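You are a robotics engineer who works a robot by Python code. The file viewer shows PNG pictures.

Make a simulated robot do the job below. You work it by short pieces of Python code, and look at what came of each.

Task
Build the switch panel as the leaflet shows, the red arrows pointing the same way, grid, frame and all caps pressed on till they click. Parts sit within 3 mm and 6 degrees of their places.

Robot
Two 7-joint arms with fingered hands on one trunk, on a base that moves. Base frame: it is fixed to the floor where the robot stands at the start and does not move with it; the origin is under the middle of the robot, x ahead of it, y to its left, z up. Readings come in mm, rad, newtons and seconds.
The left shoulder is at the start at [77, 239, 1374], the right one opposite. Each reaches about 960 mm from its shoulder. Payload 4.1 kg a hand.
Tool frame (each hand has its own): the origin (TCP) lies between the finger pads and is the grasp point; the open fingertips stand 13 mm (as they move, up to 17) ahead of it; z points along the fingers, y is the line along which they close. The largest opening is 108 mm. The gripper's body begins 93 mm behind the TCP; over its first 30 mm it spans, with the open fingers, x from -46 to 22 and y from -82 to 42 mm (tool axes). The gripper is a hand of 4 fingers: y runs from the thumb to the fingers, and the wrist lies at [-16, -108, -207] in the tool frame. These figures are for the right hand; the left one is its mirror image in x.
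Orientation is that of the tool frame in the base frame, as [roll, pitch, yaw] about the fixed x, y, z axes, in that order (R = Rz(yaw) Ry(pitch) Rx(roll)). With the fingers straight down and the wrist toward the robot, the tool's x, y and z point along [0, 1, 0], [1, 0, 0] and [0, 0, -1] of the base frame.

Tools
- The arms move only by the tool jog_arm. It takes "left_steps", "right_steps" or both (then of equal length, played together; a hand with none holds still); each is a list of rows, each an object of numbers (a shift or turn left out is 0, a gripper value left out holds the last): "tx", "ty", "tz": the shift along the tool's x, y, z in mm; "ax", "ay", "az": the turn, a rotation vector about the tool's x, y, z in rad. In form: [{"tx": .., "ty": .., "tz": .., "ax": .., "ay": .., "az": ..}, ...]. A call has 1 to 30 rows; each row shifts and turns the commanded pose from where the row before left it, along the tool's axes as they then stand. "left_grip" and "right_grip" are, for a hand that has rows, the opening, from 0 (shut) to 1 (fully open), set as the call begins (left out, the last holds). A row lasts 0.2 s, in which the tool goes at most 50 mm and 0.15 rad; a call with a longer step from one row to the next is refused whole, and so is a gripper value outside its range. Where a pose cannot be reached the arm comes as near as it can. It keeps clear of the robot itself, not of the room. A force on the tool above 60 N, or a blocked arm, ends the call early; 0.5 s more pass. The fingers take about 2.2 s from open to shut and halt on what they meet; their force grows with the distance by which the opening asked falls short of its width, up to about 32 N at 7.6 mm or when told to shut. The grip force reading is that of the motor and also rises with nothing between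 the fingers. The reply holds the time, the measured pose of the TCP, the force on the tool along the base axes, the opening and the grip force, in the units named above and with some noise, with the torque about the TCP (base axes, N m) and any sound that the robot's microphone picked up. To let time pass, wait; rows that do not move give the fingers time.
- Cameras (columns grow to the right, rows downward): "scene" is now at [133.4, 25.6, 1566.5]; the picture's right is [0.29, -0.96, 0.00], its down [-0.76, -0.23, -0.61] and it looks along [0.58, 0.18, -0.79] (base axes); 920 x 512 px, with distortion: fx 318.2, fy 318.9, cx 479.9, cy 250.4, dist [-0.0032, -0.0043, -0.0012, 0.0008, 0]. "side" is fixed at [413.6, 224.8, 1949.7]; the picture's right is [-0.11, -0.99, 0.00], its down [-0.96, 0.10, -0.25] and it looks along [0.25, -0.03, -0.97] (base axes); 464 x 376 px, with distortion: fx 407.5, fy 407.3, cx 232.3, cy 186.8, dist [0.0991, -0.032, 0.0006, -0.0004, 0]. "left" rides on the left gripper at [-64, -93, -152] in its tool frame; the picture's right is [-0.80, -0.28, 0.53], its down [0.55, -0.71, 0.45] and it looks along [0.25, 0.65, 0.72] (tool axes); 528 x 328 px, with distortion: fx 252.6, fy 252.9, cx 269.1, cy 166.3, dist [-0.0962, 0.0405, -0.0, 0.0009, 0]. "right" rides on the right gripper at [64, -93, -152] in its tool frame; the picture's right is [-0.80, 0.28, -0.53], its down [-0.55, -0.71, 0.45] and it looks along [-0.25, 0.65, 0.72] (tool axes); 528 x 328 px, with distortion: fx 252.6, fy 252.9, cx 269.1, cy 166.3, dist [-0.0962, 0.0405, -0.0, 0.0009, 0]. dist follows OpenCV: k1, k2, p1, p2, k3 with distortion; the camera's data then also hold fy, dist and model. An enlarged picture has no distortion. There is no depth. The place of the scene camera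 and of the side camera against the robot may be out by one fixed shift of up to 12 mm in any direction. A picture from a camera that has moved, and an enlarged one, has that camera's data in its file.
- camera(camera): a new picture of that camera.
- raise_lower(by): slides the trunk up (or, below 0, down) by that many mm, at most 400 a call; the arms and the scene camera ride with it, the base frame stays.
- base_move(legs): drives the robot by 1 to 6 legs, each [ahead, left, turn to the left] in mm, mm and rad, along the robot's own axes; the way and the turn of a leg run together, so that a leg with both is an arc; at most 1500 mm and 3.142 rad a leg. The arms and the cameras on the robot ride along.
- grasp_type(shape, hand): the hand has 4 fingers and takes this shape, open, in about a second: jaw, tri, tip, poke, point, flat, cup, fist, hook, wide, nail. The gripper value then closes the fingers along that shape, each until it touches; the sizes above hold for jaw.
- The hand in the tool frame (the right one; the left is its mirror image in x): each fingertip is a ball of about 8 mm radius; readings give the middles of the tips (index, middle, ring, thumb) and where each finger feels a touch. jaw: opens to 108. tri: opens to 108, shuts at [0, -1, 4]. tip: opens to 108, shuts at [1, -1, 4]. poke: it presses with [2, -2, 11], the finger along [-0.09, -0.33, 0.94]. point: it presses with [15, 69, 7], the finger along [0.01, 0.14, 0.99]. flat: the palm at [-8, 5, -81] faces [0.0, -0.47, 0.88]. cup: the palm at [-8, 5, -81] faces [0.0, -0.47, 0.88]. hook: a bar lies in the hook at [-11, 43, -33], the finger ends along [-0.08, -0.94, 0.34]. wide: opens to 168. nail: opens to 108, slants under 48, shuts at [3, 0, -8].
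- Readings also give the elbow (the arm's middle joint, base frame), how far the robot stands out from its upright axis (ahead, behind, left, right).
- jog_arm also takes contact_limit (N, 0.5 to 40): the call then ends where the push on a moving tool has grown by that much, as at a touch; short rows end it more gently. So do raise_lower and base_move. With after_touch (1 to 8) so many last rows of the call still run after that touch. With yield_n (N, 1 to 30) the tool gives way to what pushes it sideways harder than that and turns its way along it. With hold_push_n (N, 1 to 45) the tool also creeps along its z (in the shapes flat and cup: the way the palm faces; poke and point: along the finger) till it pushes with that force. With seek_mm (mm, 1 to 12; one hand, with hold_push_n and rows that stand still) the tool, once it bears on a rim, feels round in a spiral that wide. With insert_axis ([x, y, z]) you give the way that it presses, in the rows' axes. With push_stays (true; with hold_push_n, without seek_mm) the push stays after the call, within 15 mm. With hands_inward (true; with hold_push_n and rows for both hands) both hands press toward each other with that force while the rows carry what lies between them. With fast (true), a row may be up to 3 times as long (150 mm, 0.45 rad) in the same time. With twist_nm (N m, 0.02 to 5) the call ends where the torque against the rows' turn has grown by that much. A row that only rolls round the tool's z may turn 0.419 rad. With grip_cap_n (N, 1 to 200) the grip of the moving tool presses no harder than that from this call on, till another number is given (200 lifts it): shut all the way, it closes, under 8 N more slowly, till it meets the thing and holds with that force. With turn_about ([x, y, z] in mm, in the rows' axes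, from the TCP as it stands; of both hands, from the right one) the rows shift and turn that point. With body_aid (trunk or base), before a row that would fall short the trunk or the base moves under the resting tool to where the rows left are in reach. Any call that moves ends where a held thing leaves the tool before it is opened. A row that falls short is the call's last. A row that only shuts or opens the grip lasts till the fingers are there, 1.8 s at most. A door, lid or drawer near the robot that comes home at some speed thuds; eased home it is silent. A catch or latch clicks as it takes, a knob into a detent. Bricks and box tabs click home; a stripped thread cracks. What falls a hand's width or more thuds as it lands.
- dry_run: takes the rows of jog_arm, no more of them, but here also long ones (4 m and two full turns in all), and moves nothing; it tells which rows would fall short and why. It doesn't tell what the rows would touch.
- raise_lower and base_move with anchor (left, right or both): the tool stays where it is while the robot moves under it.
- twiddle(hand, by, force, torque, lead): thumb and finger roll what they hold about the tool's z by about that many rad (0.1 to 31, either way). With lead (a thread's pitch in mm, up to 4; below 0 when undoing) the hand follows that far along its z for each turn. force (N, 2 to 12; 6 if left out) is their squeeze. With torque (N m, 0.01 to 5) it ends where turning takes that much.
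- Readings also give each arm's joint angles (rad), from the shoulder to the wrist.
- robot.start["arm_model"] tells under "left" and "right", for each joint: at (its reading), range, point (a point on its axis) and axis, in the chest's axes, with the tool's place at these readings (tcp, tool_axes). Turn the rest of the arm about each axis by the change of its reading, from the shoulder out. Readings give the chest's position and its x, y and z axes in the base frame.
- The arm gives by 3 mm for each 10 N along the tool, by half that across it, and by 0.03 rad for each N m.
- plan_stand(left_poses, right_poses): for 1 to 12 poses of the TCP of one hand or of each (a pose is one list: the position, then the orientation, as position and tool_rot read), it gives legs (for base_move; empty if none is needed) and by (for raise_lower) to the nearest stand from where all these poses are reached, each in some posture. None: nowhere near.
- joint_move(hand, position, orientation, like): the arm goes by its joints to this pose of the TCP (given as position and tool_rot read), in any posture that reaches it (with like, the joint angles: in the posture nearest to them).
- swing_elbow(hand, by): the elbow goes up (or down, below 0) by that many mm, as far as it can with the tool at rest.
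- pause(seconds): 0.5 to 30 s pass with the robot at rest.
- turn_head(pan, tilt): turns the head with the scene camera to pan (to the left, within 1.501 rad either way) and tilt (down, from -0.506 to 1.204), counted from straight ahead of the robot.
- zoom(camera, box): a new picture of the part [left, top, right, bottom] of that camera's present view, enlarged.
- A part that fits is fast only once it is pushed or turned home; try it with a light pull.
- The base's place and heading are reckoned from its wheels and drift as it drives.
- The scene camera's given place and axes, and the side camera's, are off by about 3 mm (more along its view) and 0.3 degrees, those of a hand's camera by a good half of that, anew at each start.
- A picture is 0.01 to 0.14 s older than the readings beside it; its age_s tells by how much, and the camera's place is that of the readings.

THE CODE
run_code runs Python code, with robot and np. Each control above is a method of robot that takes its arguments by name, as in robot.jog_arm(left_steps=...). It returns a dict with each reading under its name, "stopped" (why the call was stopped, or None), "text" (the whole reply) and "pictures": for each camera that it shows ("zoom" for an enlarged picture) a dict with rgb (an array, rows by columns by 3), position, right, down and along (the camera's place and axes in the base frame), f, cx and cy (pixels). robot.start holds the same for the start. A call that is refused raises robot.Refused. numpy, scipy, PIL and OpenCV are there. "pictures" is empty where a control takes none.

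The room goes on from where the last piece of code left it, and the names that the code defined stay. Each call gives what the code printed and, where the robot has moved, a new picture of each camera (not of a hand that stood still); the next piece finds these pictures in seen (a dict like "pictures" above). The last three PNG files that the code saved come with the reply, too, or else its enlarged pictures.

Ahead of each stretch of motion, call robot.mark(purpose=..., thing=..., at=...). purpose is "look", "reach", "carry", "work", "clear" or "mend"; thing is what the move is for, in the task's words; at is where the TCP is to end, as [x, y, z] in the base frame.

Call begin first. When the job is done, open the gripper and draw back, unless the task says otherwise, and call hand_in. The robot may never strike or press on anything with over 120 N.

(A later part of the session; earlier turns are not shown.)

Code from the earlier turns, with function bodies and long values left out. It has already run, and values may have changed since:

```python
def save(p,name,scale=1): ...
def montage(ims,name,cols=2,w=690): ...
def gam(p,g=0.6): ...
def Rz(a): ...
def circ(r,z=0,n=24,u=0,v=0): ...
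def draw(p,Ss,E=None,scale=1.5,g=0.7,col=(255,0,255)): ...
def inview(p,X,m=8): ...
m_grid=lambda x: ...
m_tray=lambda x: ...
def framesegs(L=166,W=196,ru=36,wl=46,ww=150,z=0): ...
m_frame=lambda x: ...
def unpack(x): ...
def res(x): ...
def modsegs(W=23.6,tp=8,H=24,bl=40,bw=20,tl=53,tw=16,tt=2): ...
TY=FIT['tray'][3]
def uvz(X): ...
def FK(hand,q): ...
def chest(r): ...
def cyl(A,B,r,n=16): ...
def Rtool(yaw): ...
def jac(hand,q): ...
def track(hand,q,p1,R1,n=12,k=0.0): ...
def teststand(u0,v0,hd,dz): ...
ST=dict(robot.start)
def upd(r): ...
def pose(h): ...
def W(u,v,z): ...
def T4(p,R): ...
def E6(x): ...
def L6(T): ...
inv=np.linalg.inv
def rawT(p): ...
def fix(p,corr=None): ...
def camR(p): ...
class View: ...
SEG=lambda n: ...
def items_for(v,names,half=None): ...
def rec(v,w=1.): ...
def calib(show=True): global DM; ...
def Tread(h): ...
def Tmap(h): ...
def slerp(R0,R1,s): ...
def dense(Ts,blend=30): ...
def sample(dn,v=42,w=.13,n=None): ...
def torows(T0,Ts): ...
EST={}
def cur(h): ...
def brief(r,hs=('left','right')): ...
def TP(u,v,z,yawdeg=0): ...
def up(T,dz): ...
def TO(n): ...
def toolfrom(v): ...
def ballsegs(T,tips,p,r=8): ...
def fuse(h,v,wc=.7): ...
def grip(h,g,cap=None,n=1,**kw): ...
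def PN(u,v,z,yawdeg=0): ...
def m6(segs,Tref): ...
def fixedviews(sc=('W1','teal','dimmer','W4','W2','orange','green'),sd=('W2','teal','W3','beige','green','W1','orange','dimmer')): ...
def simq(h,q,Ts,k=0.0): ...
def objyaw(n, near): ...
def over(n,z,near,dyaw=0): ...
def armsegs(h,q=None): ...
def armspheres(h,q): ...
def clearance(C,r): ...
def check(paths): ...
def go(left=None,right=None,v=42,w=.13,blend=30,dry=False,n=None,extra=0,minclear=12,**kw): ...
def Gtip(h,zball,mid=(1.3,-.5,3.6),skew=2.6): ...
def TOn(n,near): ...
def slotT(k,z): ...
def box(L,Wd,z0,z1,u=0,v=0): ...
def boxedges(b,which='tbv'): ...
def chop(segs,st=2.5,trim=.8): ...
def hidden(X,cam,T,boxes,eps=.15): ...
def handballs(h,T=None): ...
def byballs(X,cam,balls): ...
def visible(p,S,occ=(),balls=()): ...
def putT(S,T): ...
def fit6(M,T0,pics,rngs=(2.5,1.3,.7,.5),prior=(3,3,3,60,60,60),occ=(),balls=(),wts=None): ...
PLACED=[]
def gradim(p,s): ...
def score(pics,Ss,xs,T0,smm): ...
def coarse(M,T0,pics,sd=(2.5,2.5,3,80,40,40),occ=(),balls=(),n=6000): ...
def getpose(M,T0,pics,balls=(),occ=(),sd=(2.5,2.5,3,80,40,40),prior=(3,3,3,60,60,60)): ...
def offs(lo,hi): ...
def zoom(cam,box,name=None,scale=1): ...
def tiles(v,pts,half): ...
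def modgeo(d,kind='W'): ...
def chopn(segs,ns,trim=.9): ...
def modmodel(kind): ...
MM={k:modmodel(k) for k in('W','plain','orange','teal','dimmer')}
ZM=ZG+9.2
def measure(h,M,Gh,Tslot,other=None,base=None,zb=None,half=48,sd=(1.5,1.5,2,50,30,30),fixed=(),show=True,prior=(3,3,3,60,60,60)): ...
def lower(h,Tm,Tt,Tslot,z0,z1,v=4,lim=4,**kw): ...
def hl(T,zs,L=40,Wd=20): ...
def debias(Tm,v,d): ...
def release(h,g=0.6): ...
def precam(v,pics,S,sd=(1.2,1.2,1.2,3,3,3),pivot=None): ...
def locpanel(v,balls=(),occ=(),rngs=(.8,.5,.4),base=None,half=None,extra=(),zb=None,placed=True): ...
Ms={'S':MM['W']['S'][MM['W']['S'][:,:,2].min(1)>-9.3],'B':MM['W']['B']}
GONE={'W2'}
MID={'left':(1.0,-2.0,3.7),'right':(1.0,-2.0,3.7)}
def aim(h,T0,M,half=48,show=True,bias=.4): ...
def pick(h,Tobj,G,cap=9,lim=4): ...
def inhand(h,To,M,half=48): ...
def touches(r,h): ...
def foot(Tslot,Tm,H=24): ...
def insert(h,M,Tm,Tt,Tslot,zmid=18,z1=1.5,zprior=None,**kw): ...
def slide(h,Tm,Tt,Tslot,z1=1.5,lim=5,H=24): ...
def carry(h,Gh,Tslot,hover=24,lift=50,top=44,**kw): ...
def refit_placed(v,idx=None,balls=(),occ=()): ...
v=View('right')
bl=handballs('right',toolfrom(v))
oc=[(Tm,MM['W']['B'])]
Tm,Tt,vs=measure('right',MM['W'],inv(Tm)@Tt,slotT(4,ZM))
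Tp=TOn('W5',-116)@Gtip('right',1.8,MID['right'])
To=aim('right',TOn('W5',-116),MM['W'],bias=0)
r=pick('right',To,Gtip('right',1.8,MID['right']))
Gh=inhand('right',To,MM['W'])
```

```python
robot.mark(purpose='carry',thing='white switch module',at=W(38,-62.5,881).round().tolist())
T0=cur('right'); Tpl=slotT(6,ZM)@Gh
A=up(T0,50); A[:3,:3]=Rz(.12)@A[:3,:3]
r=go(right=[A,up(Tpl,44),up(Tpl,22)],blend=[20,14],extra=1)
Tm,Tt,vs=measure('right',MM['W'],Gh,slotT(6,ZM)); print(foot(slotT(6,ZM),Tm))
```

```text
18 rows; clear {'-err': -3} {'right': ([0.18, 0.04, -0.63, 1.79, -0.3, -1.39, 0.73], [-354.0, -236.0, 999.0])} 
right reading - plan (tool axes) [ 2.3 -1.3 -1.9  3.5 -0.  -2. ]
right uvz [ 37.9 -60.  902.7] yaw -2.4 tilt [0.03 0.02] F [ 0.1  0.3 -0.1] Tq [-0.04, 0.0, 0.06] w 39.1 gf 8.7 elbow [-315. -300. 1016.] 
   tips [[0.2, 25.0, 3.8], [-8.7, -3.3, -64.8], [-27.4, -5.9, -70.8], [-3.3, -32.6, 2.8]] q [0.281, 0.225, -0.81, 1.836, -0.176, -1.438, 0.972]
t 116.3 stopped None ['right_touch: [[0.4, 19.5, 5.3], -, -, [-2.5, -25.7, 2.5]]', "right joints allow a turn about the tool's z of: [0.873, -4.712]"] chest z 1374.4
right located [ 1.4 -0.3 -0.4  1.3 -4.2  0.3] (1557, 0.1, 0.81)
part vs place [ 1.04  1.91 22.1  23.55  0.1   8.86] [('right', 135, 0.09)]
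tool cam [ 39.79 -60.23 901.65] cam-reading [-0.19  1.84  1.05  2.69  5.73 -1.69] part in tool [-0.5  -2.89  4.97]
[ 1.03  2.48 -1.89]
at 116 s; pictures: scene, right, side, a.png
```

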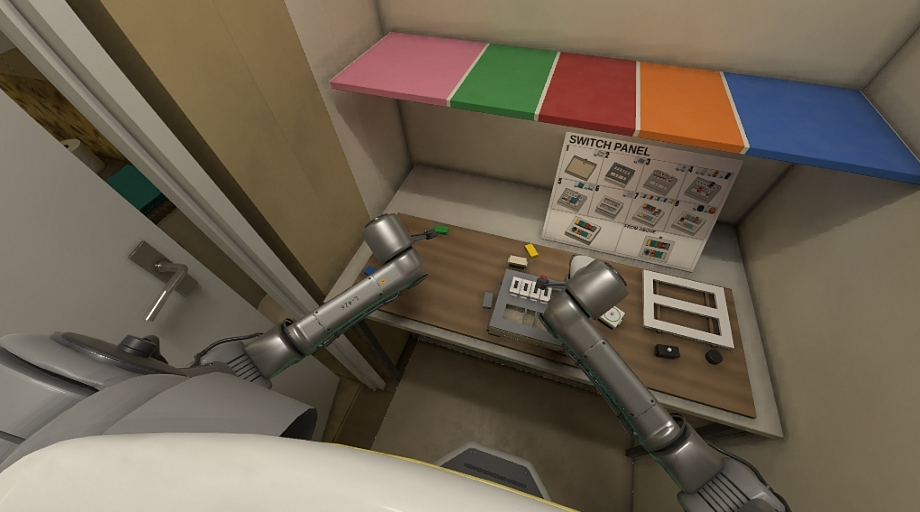

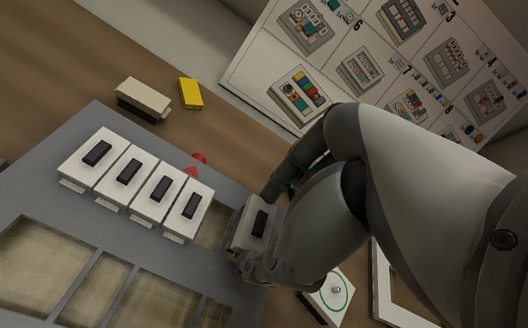

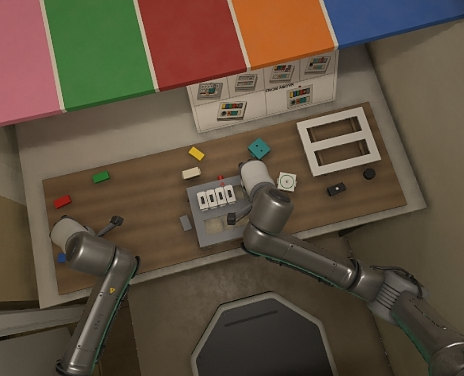

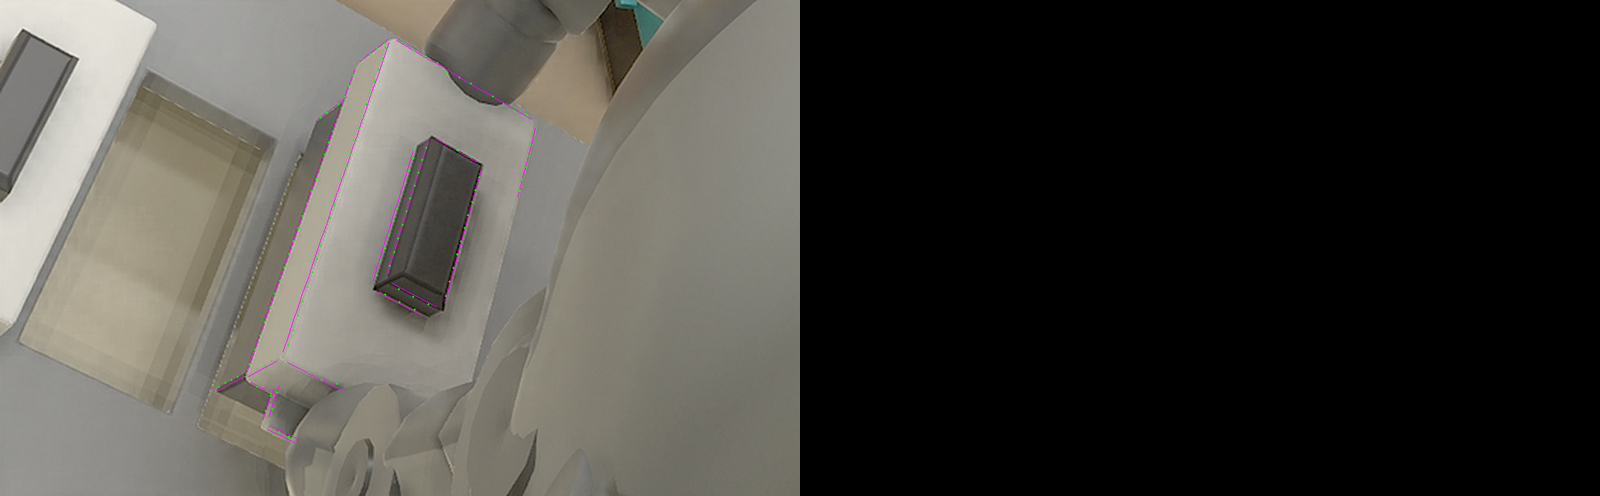

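```python
def slide(h,Tm,Tt,Tslot,z1=1.8,lim=5,H=24,ff=.9):
    f=foot(Tslot,Tm,H); e=L6(inv(Tslot)@Tm); EST[h]=Tt.copy(); Rs=Tslot[:3,:3]
    A=Tt.copy(); A[:3,3]+=Rs@[-f[0]+ff*.3,-f[1],-.7]; B=Tt.copy(); B[:3,3]+=Rs@[-(f[0]+e[0])/2+ff,-(f[1]+e[1])/2,z1-e[2]]
    z0=Tmap(h)[2,3]; r=go(**{h:[A,B]},v=5,blend=.5,contact_limit=lim); print('went down',round(z0-Tmap(h)[2,3],1),'of',round(e[2]-z1,1)); return r
rec(vs[0])
Tm,Tt,vs=insert('right',MM['W'],Tm,Tt,slotT(6,ZM))
r=slide('right',Tm,Tt,slotT(6,ZM))
```

```text
right reading - plan (tool axes) [-0.5 -1.6 -0.8 -5.5  0.8  2. ]
right uvz [ 37.2 -62.5 898.3] yaw -2.9 tilt [0.03 0.01] F [ 0.1 -0.3  0.2] Tq [-0.01, 0.03, 0.01] w 39.1 gf 8.7 elbow [-320. -295. 1015.] 
   tips [[0.2, 25.0, 3.8], [-8.7, -3.3, -64.8], [-27.4, -5.9, -70.8], [-3.3, -32.6, 2.8]] q [0.276, 0.223, -0.819, 1.826, -0.199, -1.44, 0.979]
t 117.4 stopped None ['right_touch: [[0.0, 19.0, 4.7], -, -, [-1.3, -26.2, 2.9]]', "right joints allow a turn about the tool's z of: [0.873, -4.712]"] chest z 1374.4
right located [ 0.1  0.5  1.2  2.7 -3.9  3.3] (1513, 0.11, 0.79)
part vs place [ 0.41 -0.56 17.44  7.85 -3.48 -2.76] [('right', 135, 0.06)]
tool cam [ 38.62 -62.45 897.55] cam-reading [ 0.12  1.43  0.75 -0.25  6.16 -0.85] part in tool [-0.68 -2.39  5.54]
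foot [ 0.31 -0.24 -6.26] rot [ 7.85 -3.48 -2.76]
right reading - plan (tool axes) [-1.3 -0.4 -2.5  3.2 -8.2  0.8]
right uvz [ 38.7 -63.4 884.1] yaw -2.9 tilt [0.03 0.  ] F [-0.   0.5 -0.4] Tq [-0.01, 0.0, 0.0] w 39.1 gf 9.0 elbow [-319. -299. 1015.] 
   tips [[0.2, 25.0, 3.8], [-8.7, -3.3, -64.8], [-27.4, -5.9, -70.8], [-3.3, -32.6, 2.8]] q [0.276, 0.23, -0.833, 1.791, -0.202, -1.405, 1.002]
t 118.9 stopped None ['right_touch: [[-0.2, 18.5, 5.4], -, -, [-2.7, -25.9, 3.1]]', "right joints allow a turn about the tool's z of: [0.873, -4.712]"] chest z 1374.1
went down 14.2 of 15.9
at 119 s; pictures: scene, right, side, a.png
```

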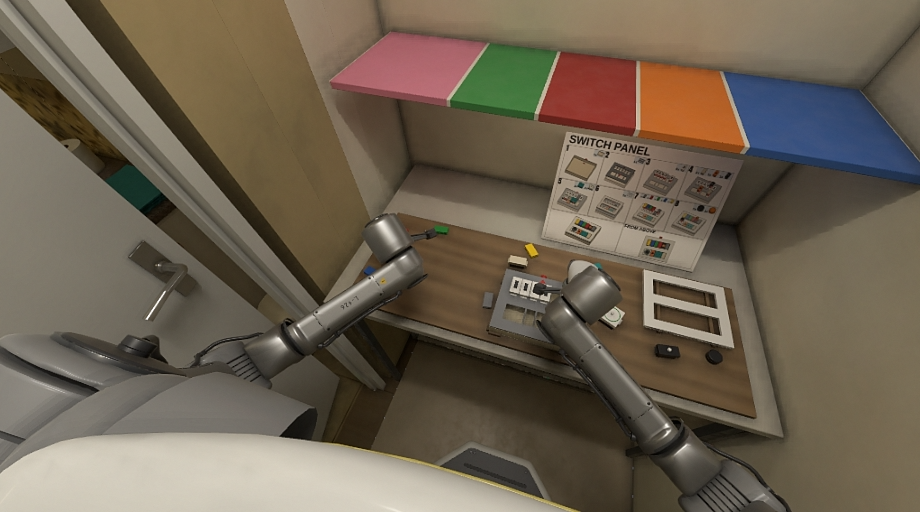

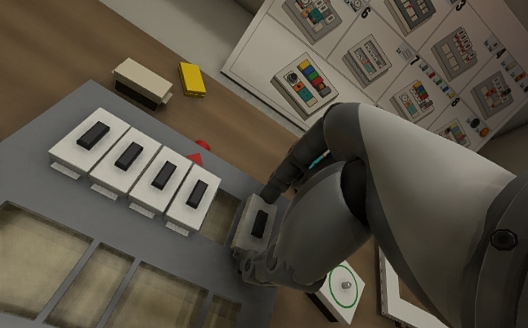

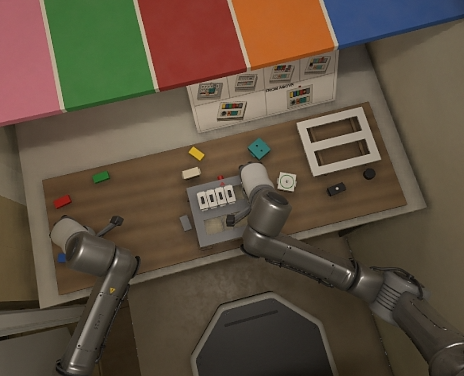

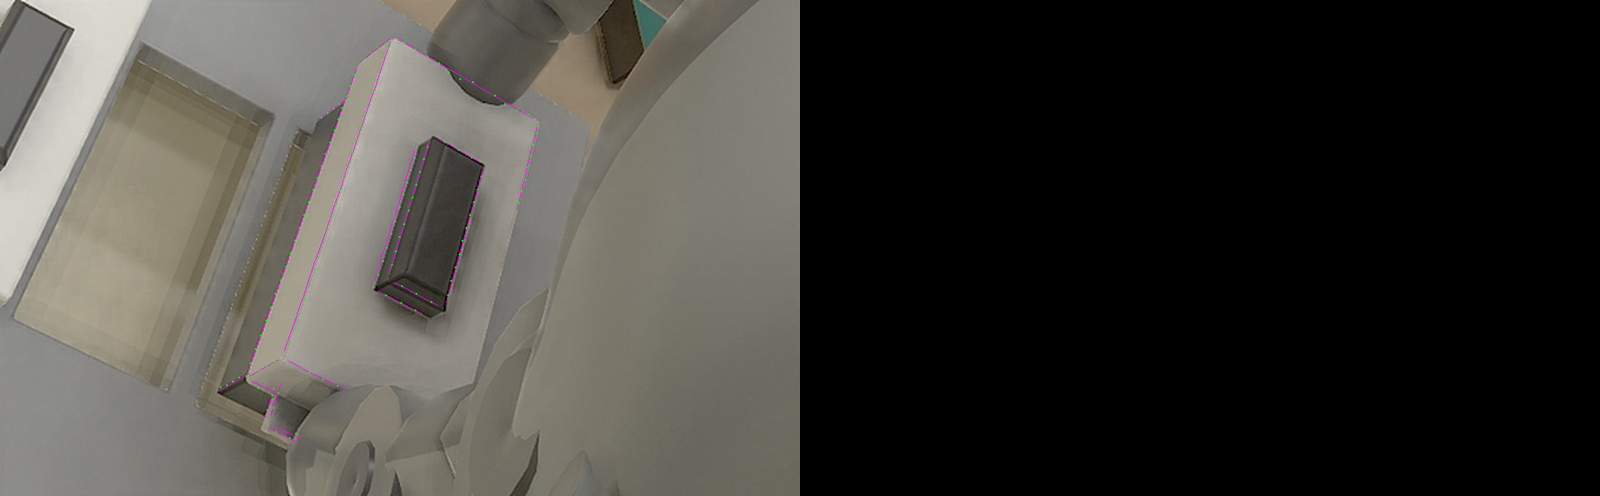

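```python
robot.mark(purpose='clear',thing='white switch module',at=up(cur('right'),25)[:3,3].round().tolist())
r=release('right',.56); GONE.add('W5'); PLACED.append((slotT(6,ZM),Ms))
MID['right']=(0.6,-1,3.7)
Tp=TOn('black',-81)@Gtip('right',1.6,MID['right'])
robot.mark(purpose='reach',thing='black module',at=Tp[:3,3].round().tolist())
r=go(right=[up(cur('right'),32),up(Tp,48),up(Tp,24)],blend=[20,14],extra=1)
To=aim('right',TOn('black',-81),MM['plain'],bias=0)
VS=View('scene'); locpanel(VS,placed=False,extra=['teal','beige','dimmer']); refit_placed(VS)
save(gam(VS.z(W(10,0,870),130)),'a.png',1.5)
```

```text
right uvz [ 37.4 -62.5 885. ] yaw -2.9 tilt [0.03 0.  ] F [0.  0.2 0. ] Tq [0.03, -0.06, -0.01] w 62.4 gf 0.0 elbow [-319. -299. 1015.] 
   tips [[0.5, 36.6, 4.9], [-9.4, -4.1, -50.4], [-26.6, -8.6, -60.1], [-3.7, -38.5, 3.0]] q [0.274, 0.23, -0.833, 1.796, -0.202, -1.41, 1.0]
t 120.7 stopped None ["right joints allow a turn about the tool's z of: [0.873, -4.712]"] chest z 1374.1
14 rows; clear {'-err': 0} {'right': ([0.14, 0.04, -0.27, 1.71, -0.6, -1.91, 1.58], [-364.0, -245.0, 999.0])} 
right reading - plan (tool axes) [ 2.3  1.9 -0.5 -1.4  1.4  1.7]
right uvz [ -16.6 -303.6  885.9] yaw -84.2 tilt [ 0. -0.] F [-0.4 -0.1 -0.7] Tq [0.03, 0.02, -0.06] w 62.5 gf 0.0 elbow [-362. -279.  999.] 
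   tips [[0.5, 36.6, 4.9], [-9.4, -4.1, -50.4], [-26.6, -8.6, -60.1], [-3.7, -38.5, 3.0]] q [0.147, 0.131, -0.36, 1.747, -0.49, -1.969, 1.677]
t 123.9 stopped None ["right joints allow a turn about the tool's z of: [0.349, -6.283]"] chest z 1373.1
part seen - map [ 0.3 -1.5 -1.2 -0.3 -0.4  0.9] [('right', 108, 0.04)] cam-reading [-0.7  0.2  0.4  0.9  0.6  0.5]
scene located [-2.9 -0.7  0.2 -1.1  3.1 -0.9] (717, 0.06, 0.95)
0 [ 36.18  62.66 874.51] -0.6 [('scene', 169, 0.09)]
1 [ 35.76  38.09 874.49] -0.0 [('scene', 181, 0.05)]
2 [ 36.05  13.01 874.49] -0.5 [('scene', 180, 0.04)]
3 [ 35.73 -12.17 874.5 ] -0.0 [('scene', 166, 0.08)]
4 [ 36.51 -62.61 874.5 ] 0.0 [('scene', 158, 0.09)]
at 124 s; pictures: scene, right, side, b.png, a.png
```

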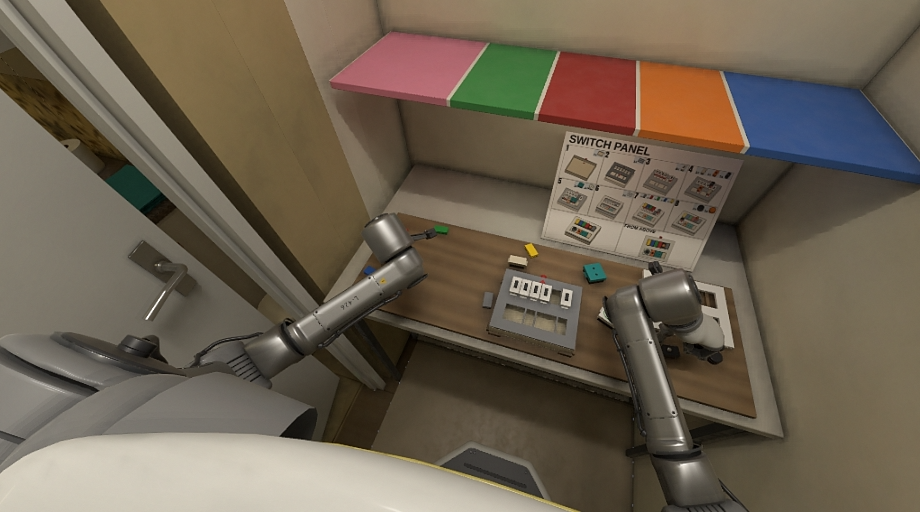

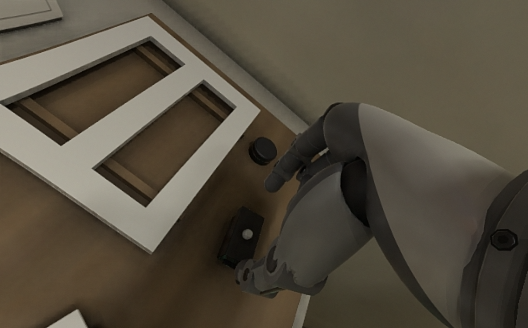

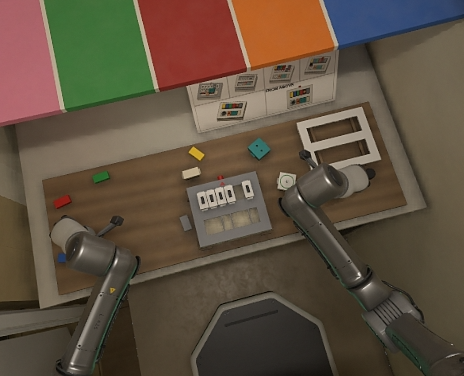

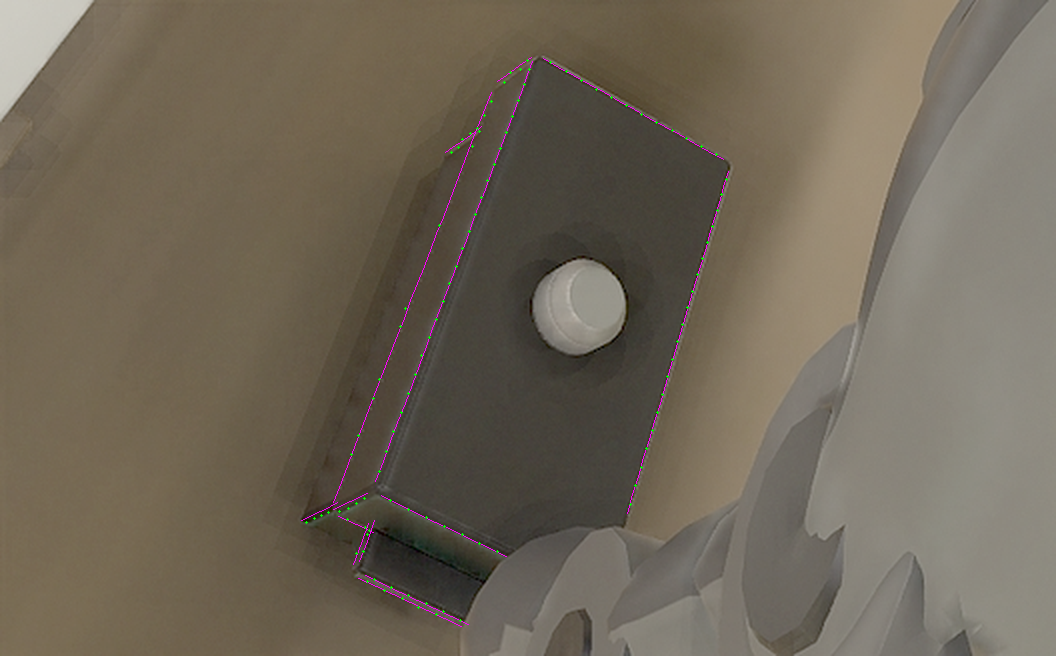

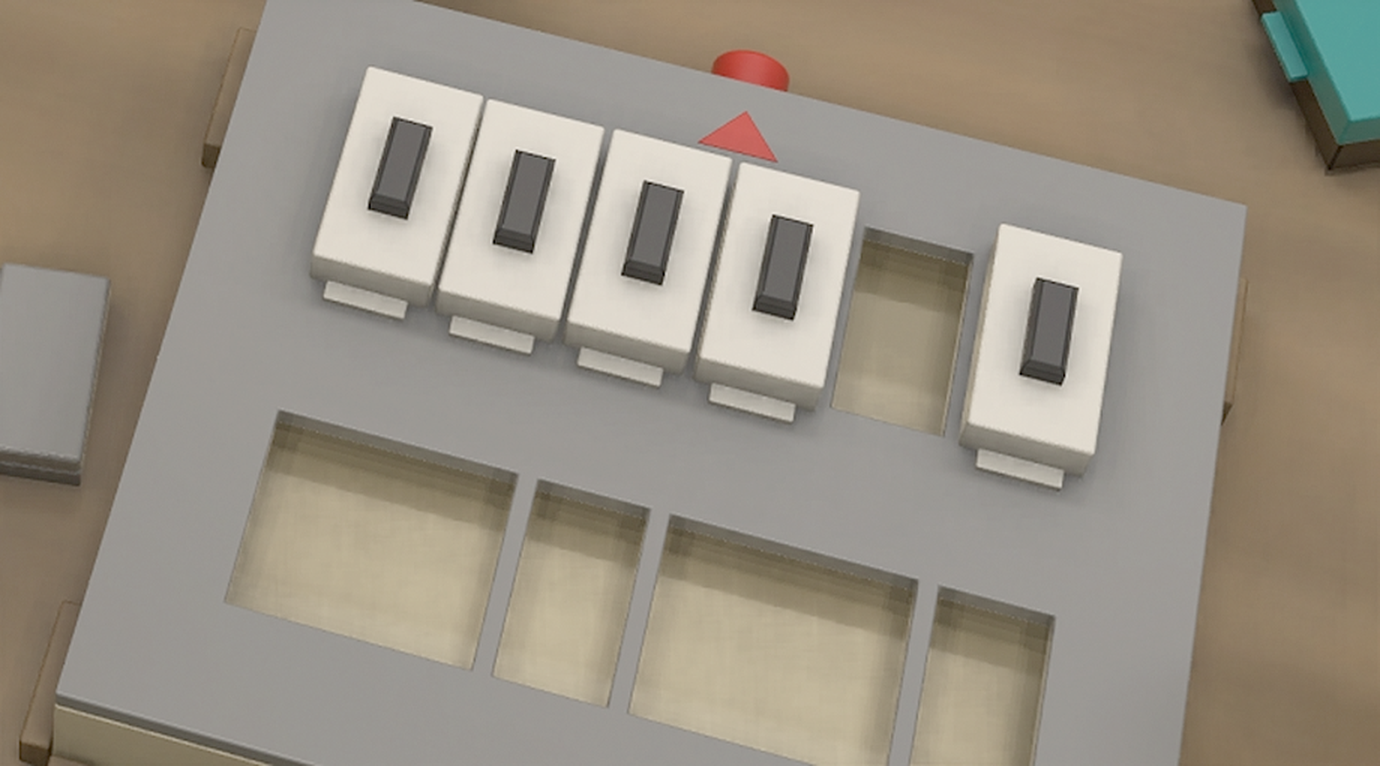

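```python
v=View('right'); p=v.z(To[:3,3],16); q=fix(p)
def peg(r0,h0,r1,h1): return np.array(circ(r0,0.2,24)+circ(r0,h0,24)+circ(r1,h1,24),float)
To2,st,_=getpose(MM['plain'],To,[v.z(To[:3,3]-[0,0,5],48)],balls=handballs('right',toolfrom(v)),sd=(1,1,1,3,3,10),prior=(3,3,.6,2,2,30))
Tf=TO('frame')
a=v.z((Tf@[-83,85,-4,1])[:3],30); b=v.z((Tf@[-13,60,-4,1])[:3],45); c=v.z((Tf@[-83,-55,-8,1])[:3],45)
montage([draw(p,putT(peg(4,2.7,2.7,4.2),To2),scale=2,g=.5),draw(a,SEG('frame'),scale=2,g=.45),gam(b,.45),gam(c,.45)],'a.png',2,900)
```

```text
at 124 s; pictures: a.png
```

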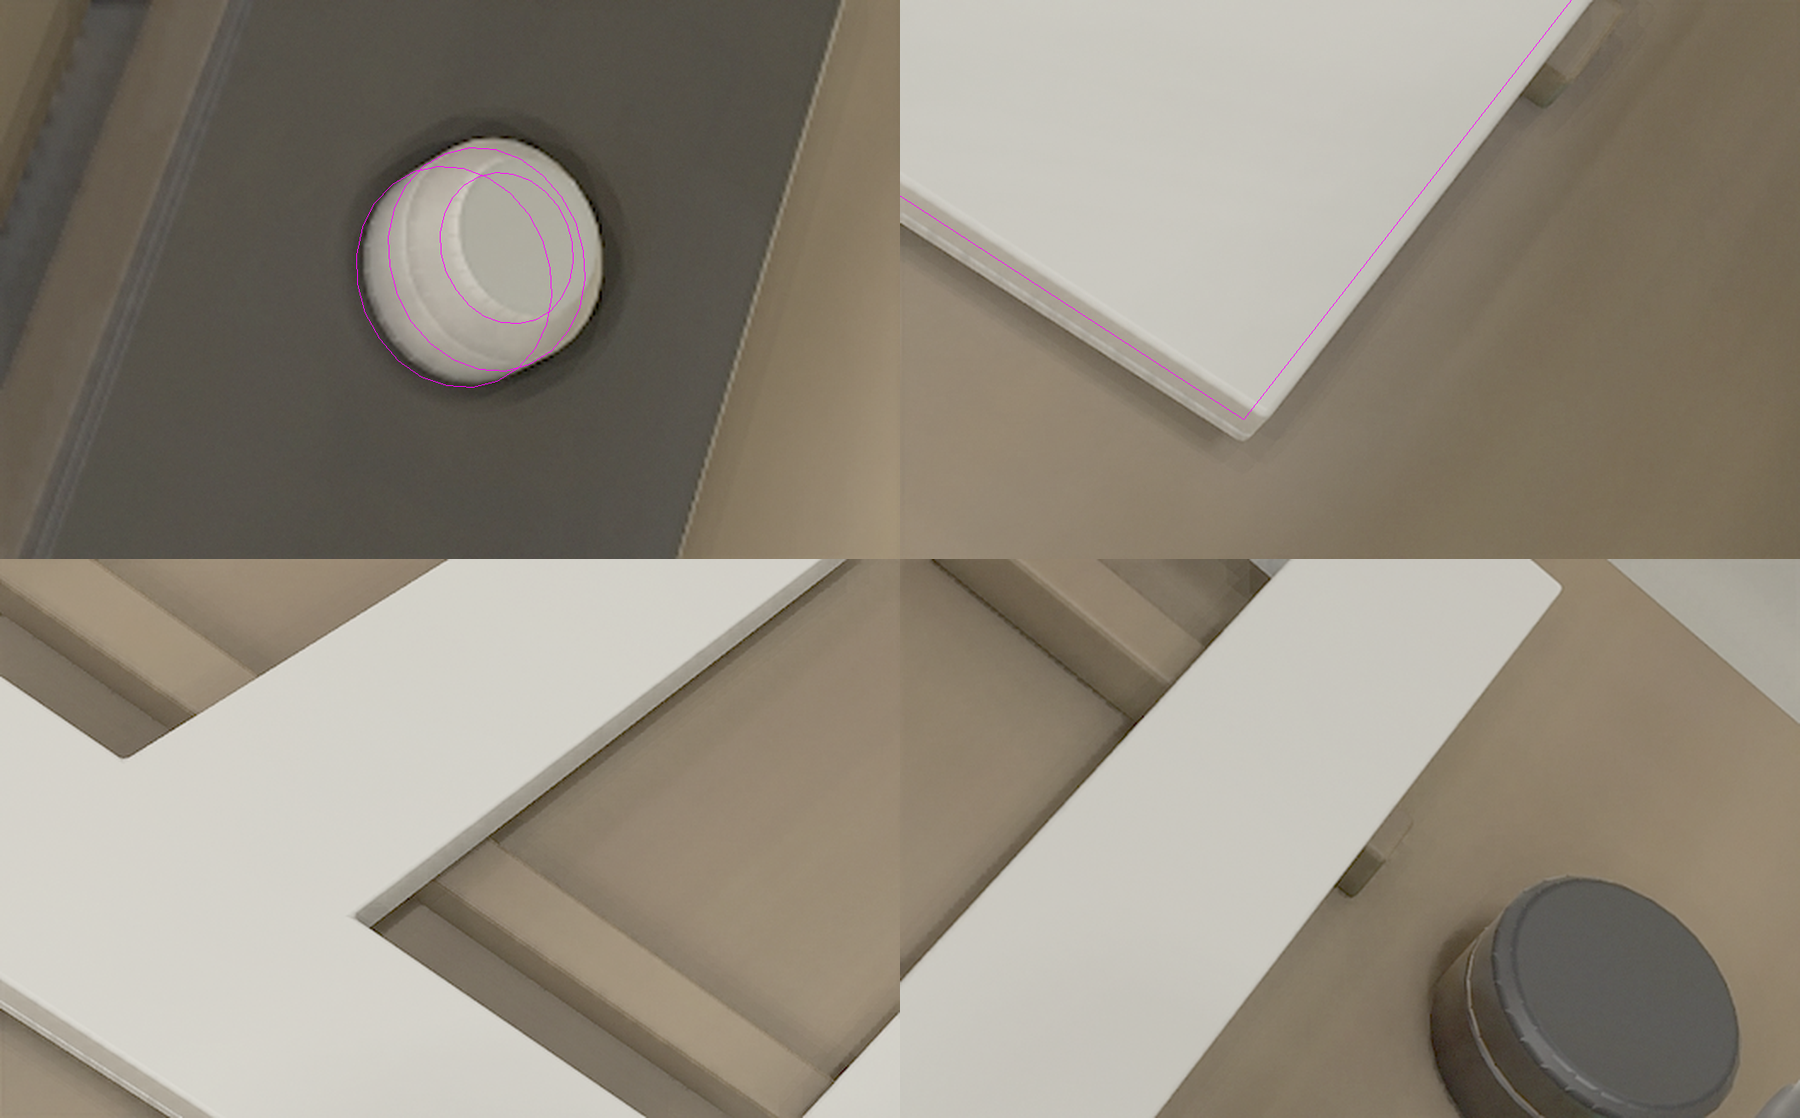

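```python
def pegmodel(base,r0,h0,r1,h1):
    return dict(S=np.concatenate([base['S'],np.array(circ(r0,0.2,20)+circ(r0,h0,20)+circ(r1,h1,14),float)]),B=base['B']+[box(r0*1.55,r0*1.55,0,h0),box(r1*1.5,r1*1.5,h0,h1)])
MM['black']=pegmodel(MM['plain'],3.95,3.8,2.7,5.5)
r=pick('right',To,Gtip('right',1.8,MID['right']))
Gh=inhand('right',To,MM['black']); t=touches(r,'right'); print(t)
assert t and t[0] and t[3] and t[0][1]-t[3][1]<48
robot.mark(purpose='carry',thing='black module',at=W(38,-37.5,881).round().tolist())
r=carry('right',Gh,slotT(5,ZM),lift=55,hover=26)
Tm,Tt,vs=measure('right',MM['black'],Gh,slotT(5,ZM)); print(foot(slotT(5,ZM),Tm))
```

```text
right reading - plan (tool axes) [-0.4 -2.  -0.4 -3.4  3.4  0.6]
right uvz [ -21.1 -300.6  860.8] yaw -84.1 tilt [ 0. -0.] F [-0.5 -0.5 -0.3] Tq [0.01, 0.0, -0.01] w 62.5 gf 0.2 elbow [-371. -276.  997.] 
   tips [[0.5, 36.6, 4.9], [-9.4, -4.1, -50.4], [-26.6, -8.6, -60.1], [-3.7, -38.5, 3.0]] q [0.124, 0.12, -0.368, 1.698, -0.496, -1.909, 1.712]
t 125.5 stopped None ["right joints allow a turn about the tool's z of: [0.524, -6.283]"] chest z 1373.1
right uvz [ -21.2 -300.7  861.1] yaw -84.1 tilt [ 0. -0.] F [-0.2 -0.9  1.4] Tq [0.03, 0.02, -0.05] w 37.7 gf 8.7 elbow [-371. -276.  997.] 
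   tips [[0.1, 24.1, 4.8], [-9.4, -4.1, -58.4], [-26.7, -8.1, -65.5], [-1.9, -31.5, 3.2]] q [0.124, 0.122, -0.367, 1.698, -0.496, -1.909, 1.712]
t 127.4 stopped None ['left_mean force: [0.14, 0.02, 0.06]', 'right_mean force: [-0.07, 0.17, 0.23]', 'right_touch: [[0.1, 18.8, 5.1], -, -, [-2.9, -26.2, 2.4]]', "right joints allow a turn about the tool's z of: [0.524, -6.283]"] chest z 1373.1
moved by the grip [-2.   0.5 -0.4  7.3  7.9  4.3] part in tool [-0.66 -2.5   6.31] [('right', 130, 0.08)]
[[0.1, 18.8, 5.1], None, None, [-2.9, -26.2, 2.4]]
15 rows; clear {'-err': -3} {'right': ([0.3, 0.13, -0.79, 1.77, -0.23, -1.48, 0.93], [-312.0, -261.0, 1013.0])} 
right reading - plan (tool axes) [ 2.  -2.6  0.3  2.8  3.4 -4.4]
right uvz [ 36.  -34.7 906.5] yaw -2.7 tilt [ 0.01 -0.  ] F [ 0.4  1.1 -1.1] Tq [-0.03, -0.01, -0.02] w 36.9 gf 8.8 elbow [-292. -291. 1026.] 
   tips [[0.1, 24.1, 4.8], [-8.4, -1.6, -62.7], [-26.7, -4.8, -70.9], [-1.9, -31.5, 3.2]] q [0.346, 0.215, -0.887, 1.813, -0.162, -1.508, 1.045]
t 131.1 stopped None ['right_touch: [[-0.2, 19.5, 5.0], -, -, [-3.1, -26.1, 3.4]]', "right joints allow a turn about the tool's z of: [0.873, -4.538]"] chest z 1373.4
right located [ 0.8 -0.1 -0.1 -1.  -0.4 -1.6] (1375, 0.14, 0.73)
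part vs place [ -2.19   2.26  25.71   6.96  13.25 -11.77] [('right', 126, 0.09)]
tool cam [ 36.59 -34.93 906.04] cam-reading [-0.16  0.62  0.46  0.31  0.48  2.04] part in tool [-0.34 -2.84  5.8 ]
[-2.51  2.42  1.71]
at 131 s; pictures: scene, right, side, b.png, a.png
```

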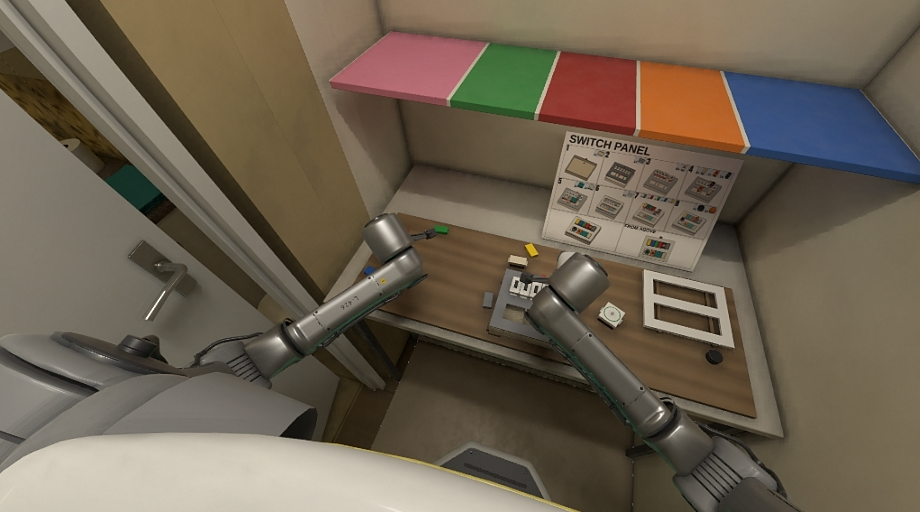

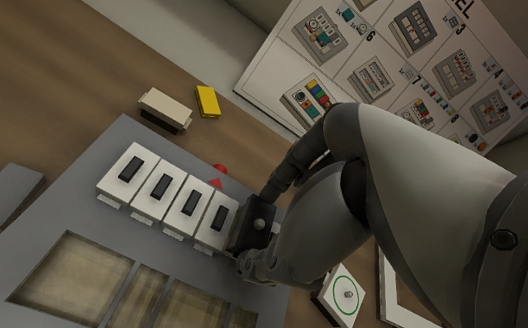

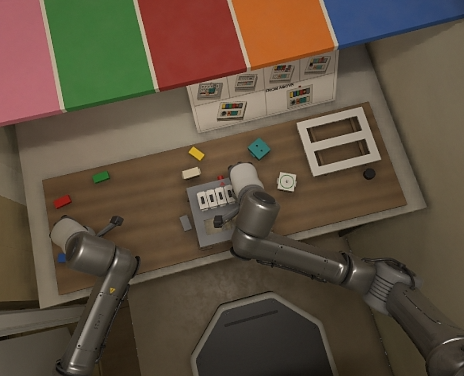

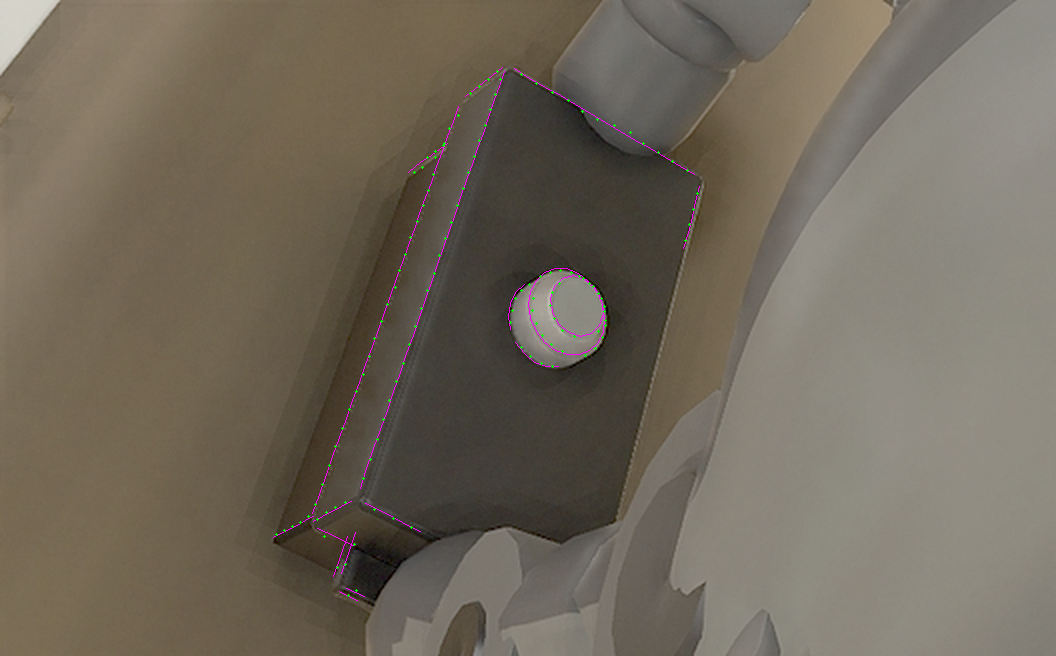

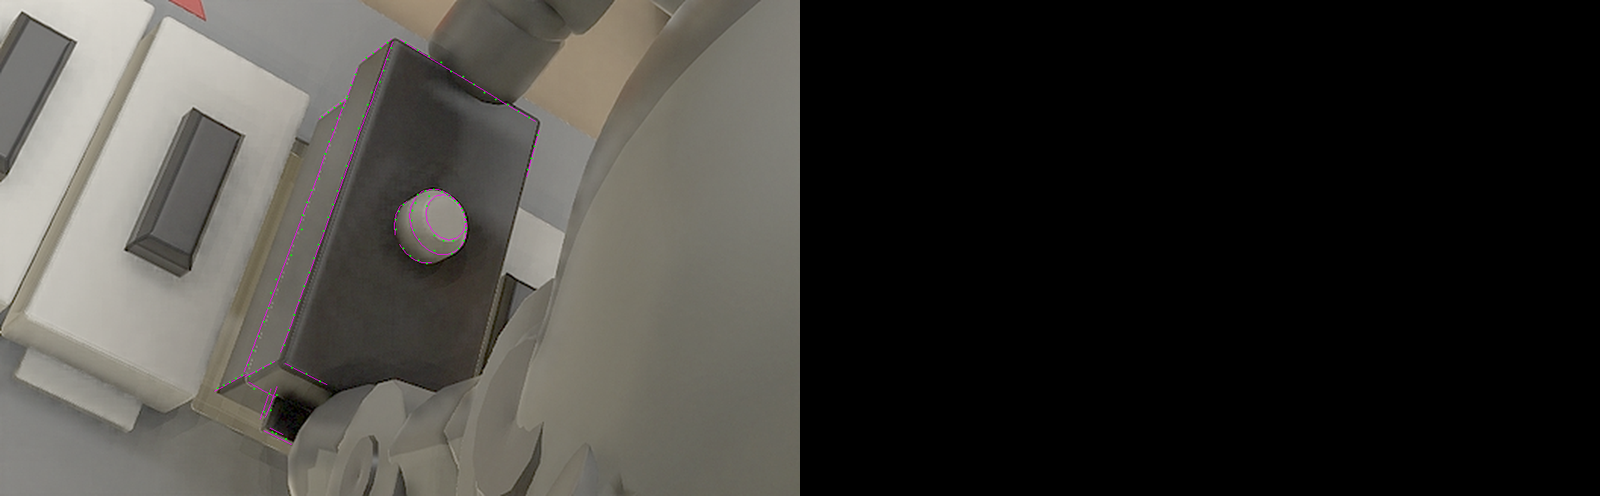

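```python
rec(vs[0])
Tm,Tt,vs=insert('right',MM['black'],Tm,Tt,slotT(5,ZM))
r=slide('right',Tm,Tt,slotT(5,ZM),ff=.5)
```

```text
right reading - plan (tool axes) [-1.5 -2.  -1.9  1.2 -4.1 -0.4]
right uvz [ 36.6 -38.6 900.2] yaw -2.1 tilt [ 0.02 -0.01] F [ 0.   0.3 -0.2] Tq [0.02, 0.01, 0.01] w 36.8 gf 8.9 elbow [-293. -298. 1025.] 
   tips [[0.1, 24.1, 4.8], [-8.4, -1.6, -62.7], [-26.7, -4.8, -70.9], [-1.9, -31.5, 3.2]] q [0.347, 0.229, -0.902, 1.796, -0.169, -1.478, 1.052]
t 132.6 stopped None ['right_touch: [[-0.5, 19.4, 5.0], -, -, [-2.3, -26.3, 3.7]]', "right joints allow a turn about the tool's z of: [0.873, -4.712]"] chest z 1373.9
right located [-0.7 -0.8 -0.1  0.1  0.4 -0.9] (1360, 0.13, 0.75)
part vs place [  0.42  -0.78  16.97 -28.85 -23.93  11.07] [('right', 131, 0.12)]
tool cam [ 38.17 -37.26 898.68] cam-reading [ 1.38  1.47  1.52  0.71 -0.62 -0.36] part in tool [-0.9  -1.9   7.19]
foot [ 0.59 -1.15 -6.3 ] rot [-28.85 -23.93  11.07]
right reading - plan (tool axes) [-1.  -1.1 -0.5 -0.7  0.6  0.4]
right uvz [ 37.2 -37.4 883.3] yaw -2.1 tilt [ 0.02 -0.01] F [ 0.3 -0.9 -0.3] Tq [-0.01, -0.02, -0.04] w 37.1 gf 9.2 elbow [-297. -292. 1021.] 
   tips [[0.1, 24.1, 4.8], [-8.4, -1.6, -62.7], [-26.7, -4.8, -70.9], [-1.9, -31.5, 3.2]] q [0.335, 0.225, -0.911, 1.756, -0.183, -1.435, 1.066]
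t 134.3 stopped None ['right_touch: [[0.0, 18.8, 5.4], -, -, [-2.5, -26.6, 3.7]]', "right joints allow a turn about the tool's z of: [0.873, -4.538]"] chest z 1373.9
went down 16.9 of 15.9
at 134 s; pictures: scene, right, side, a.png
```

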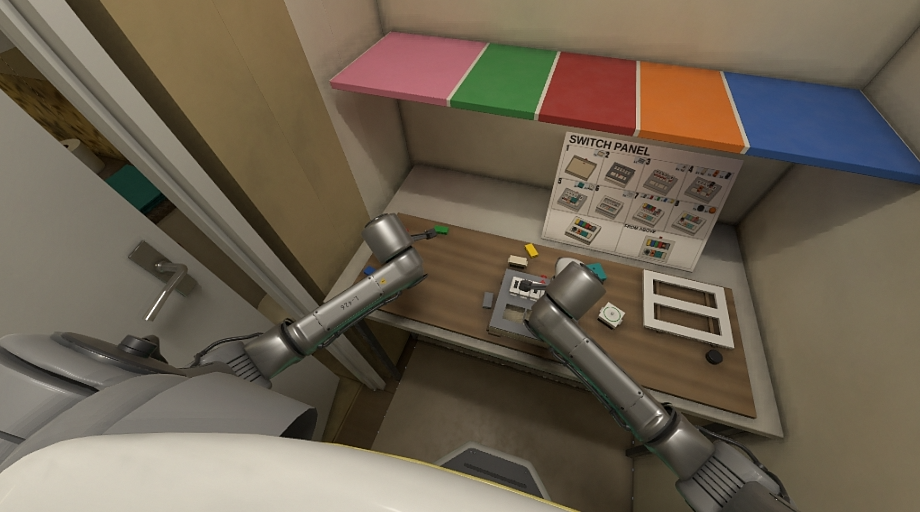

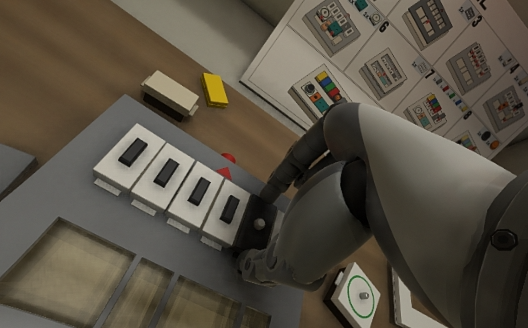

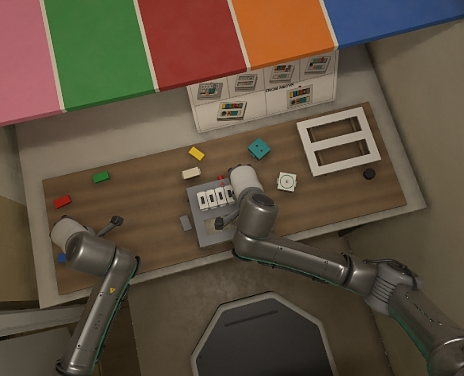

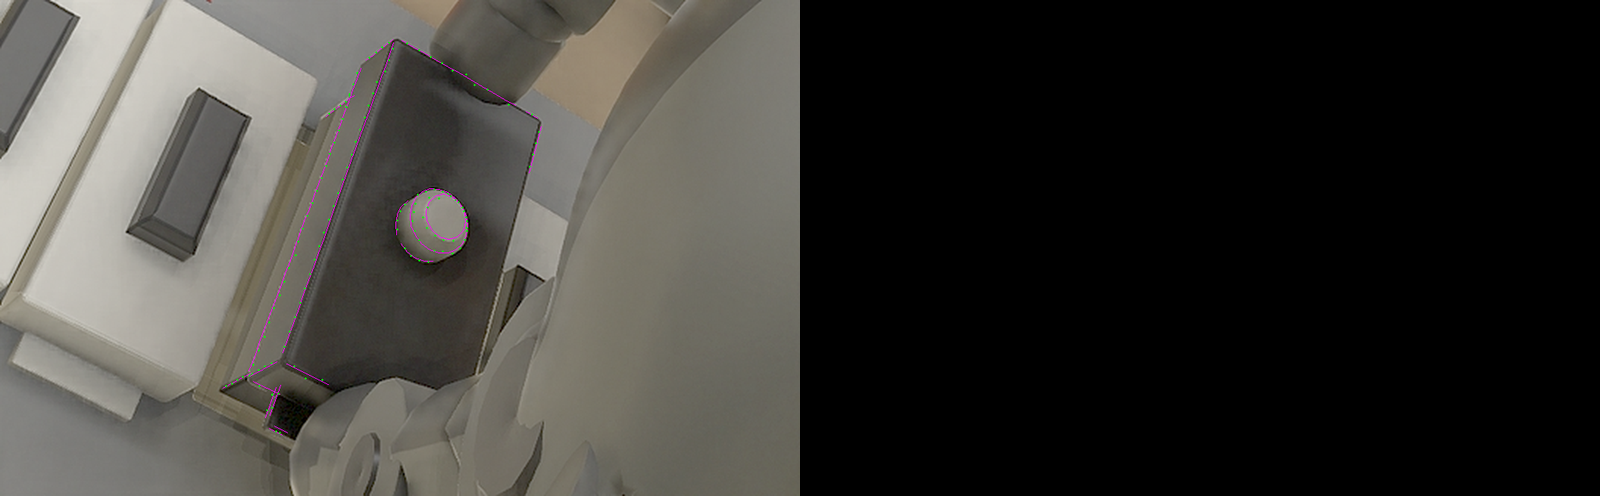

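```python
robot.mark(purpose='clear',thing='black module',at=up(cur('right'),25)[:3,3].round().tolist())
r=release('right',.56); GONE.add('black')
seat=lambda M: {'S':M['S'][M['S'][:,:,2].min(1)>-9.3],'B':M['B']}
PLACED.append((slotT(5,ZM),seat(MM['black'])))
MID['right']=(0.6,-2,3.7)
TpR=TOn('dimmer',65)@Gtip('right',1.8,MID['right'])
wr=[up(cur('right'),32),up(TpR,50),up(TpR,28)]
go(right=wr,blend=[20,14],dry=True)
qr=simq('right',ST['right_joint angles'],wr,.01)[-1][0]; ql=simq('left',ST['left_joint angles'],[TP(-36,-62,900,2)],.05)[-1][0]
A=armspheres('left',ql);B=armspheres('right',qr); print((np.linalg.norm(A[0][:,None]-B[0][None],axis=2)-A[1][:,None]-B[1][None]).min())
for near in (117,-63):
    Tq=TOn('teal',near)@Gtip('right',1.8,MID['right']); go(right=[up(cur('right'),32),up(Tq,45),up(Tq,24)],blend=[20,14],dry=True)
```

```text
right uvz [ 38.4 -36.6 883.8] yaw -2.1 tilt [ 0.02 -0.01] F [ 0.8  0.4 -0.2] Tq [0.0, 0.03, -0.02] w 62.6 gf 0.0 elbow [-296. -294. 1022.] 
   tips [[0.2, 37.7, 4.0], [-9.8, -3.8, -50.8], [-26.8, -6.7, -60.5], [-4.0, -38.8, 2.4]] q [0.337, 0.225, -0.909, 1.758, -0.182, -1.438, 1.065]
t 136.1 stopped None ["right joints allow a turn about the tool's z of: [0.873, -4.538]"] chest z 1373.9
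12 rows; clear {'-err': 0, 'rightwall': -50} {'right': ([0.54, 0.88, -1.0, 1.89, 0.99, -0.79, -0.11], [-250.0, -502.0, 1166.0])} 
58.79397356813985
19 rows; clear {'-err': 0, 'rightwall': 27, 'shelf': 7, 'leaflet0': 80} {'right': ([0.99, 0.45, -1.0, 0.94, 1.75, -1.32, -1.55], [-100.0, -328.0, 1206.0])} 
12 rows; clear {'-err': 0} {'right': ([0.6, -0.04, -0.52, 1.11, -0.35, -1.74, 1.73], [-211.0, -187.0, 1071.0])}
at 136 s; pictures: scene, right, side
```

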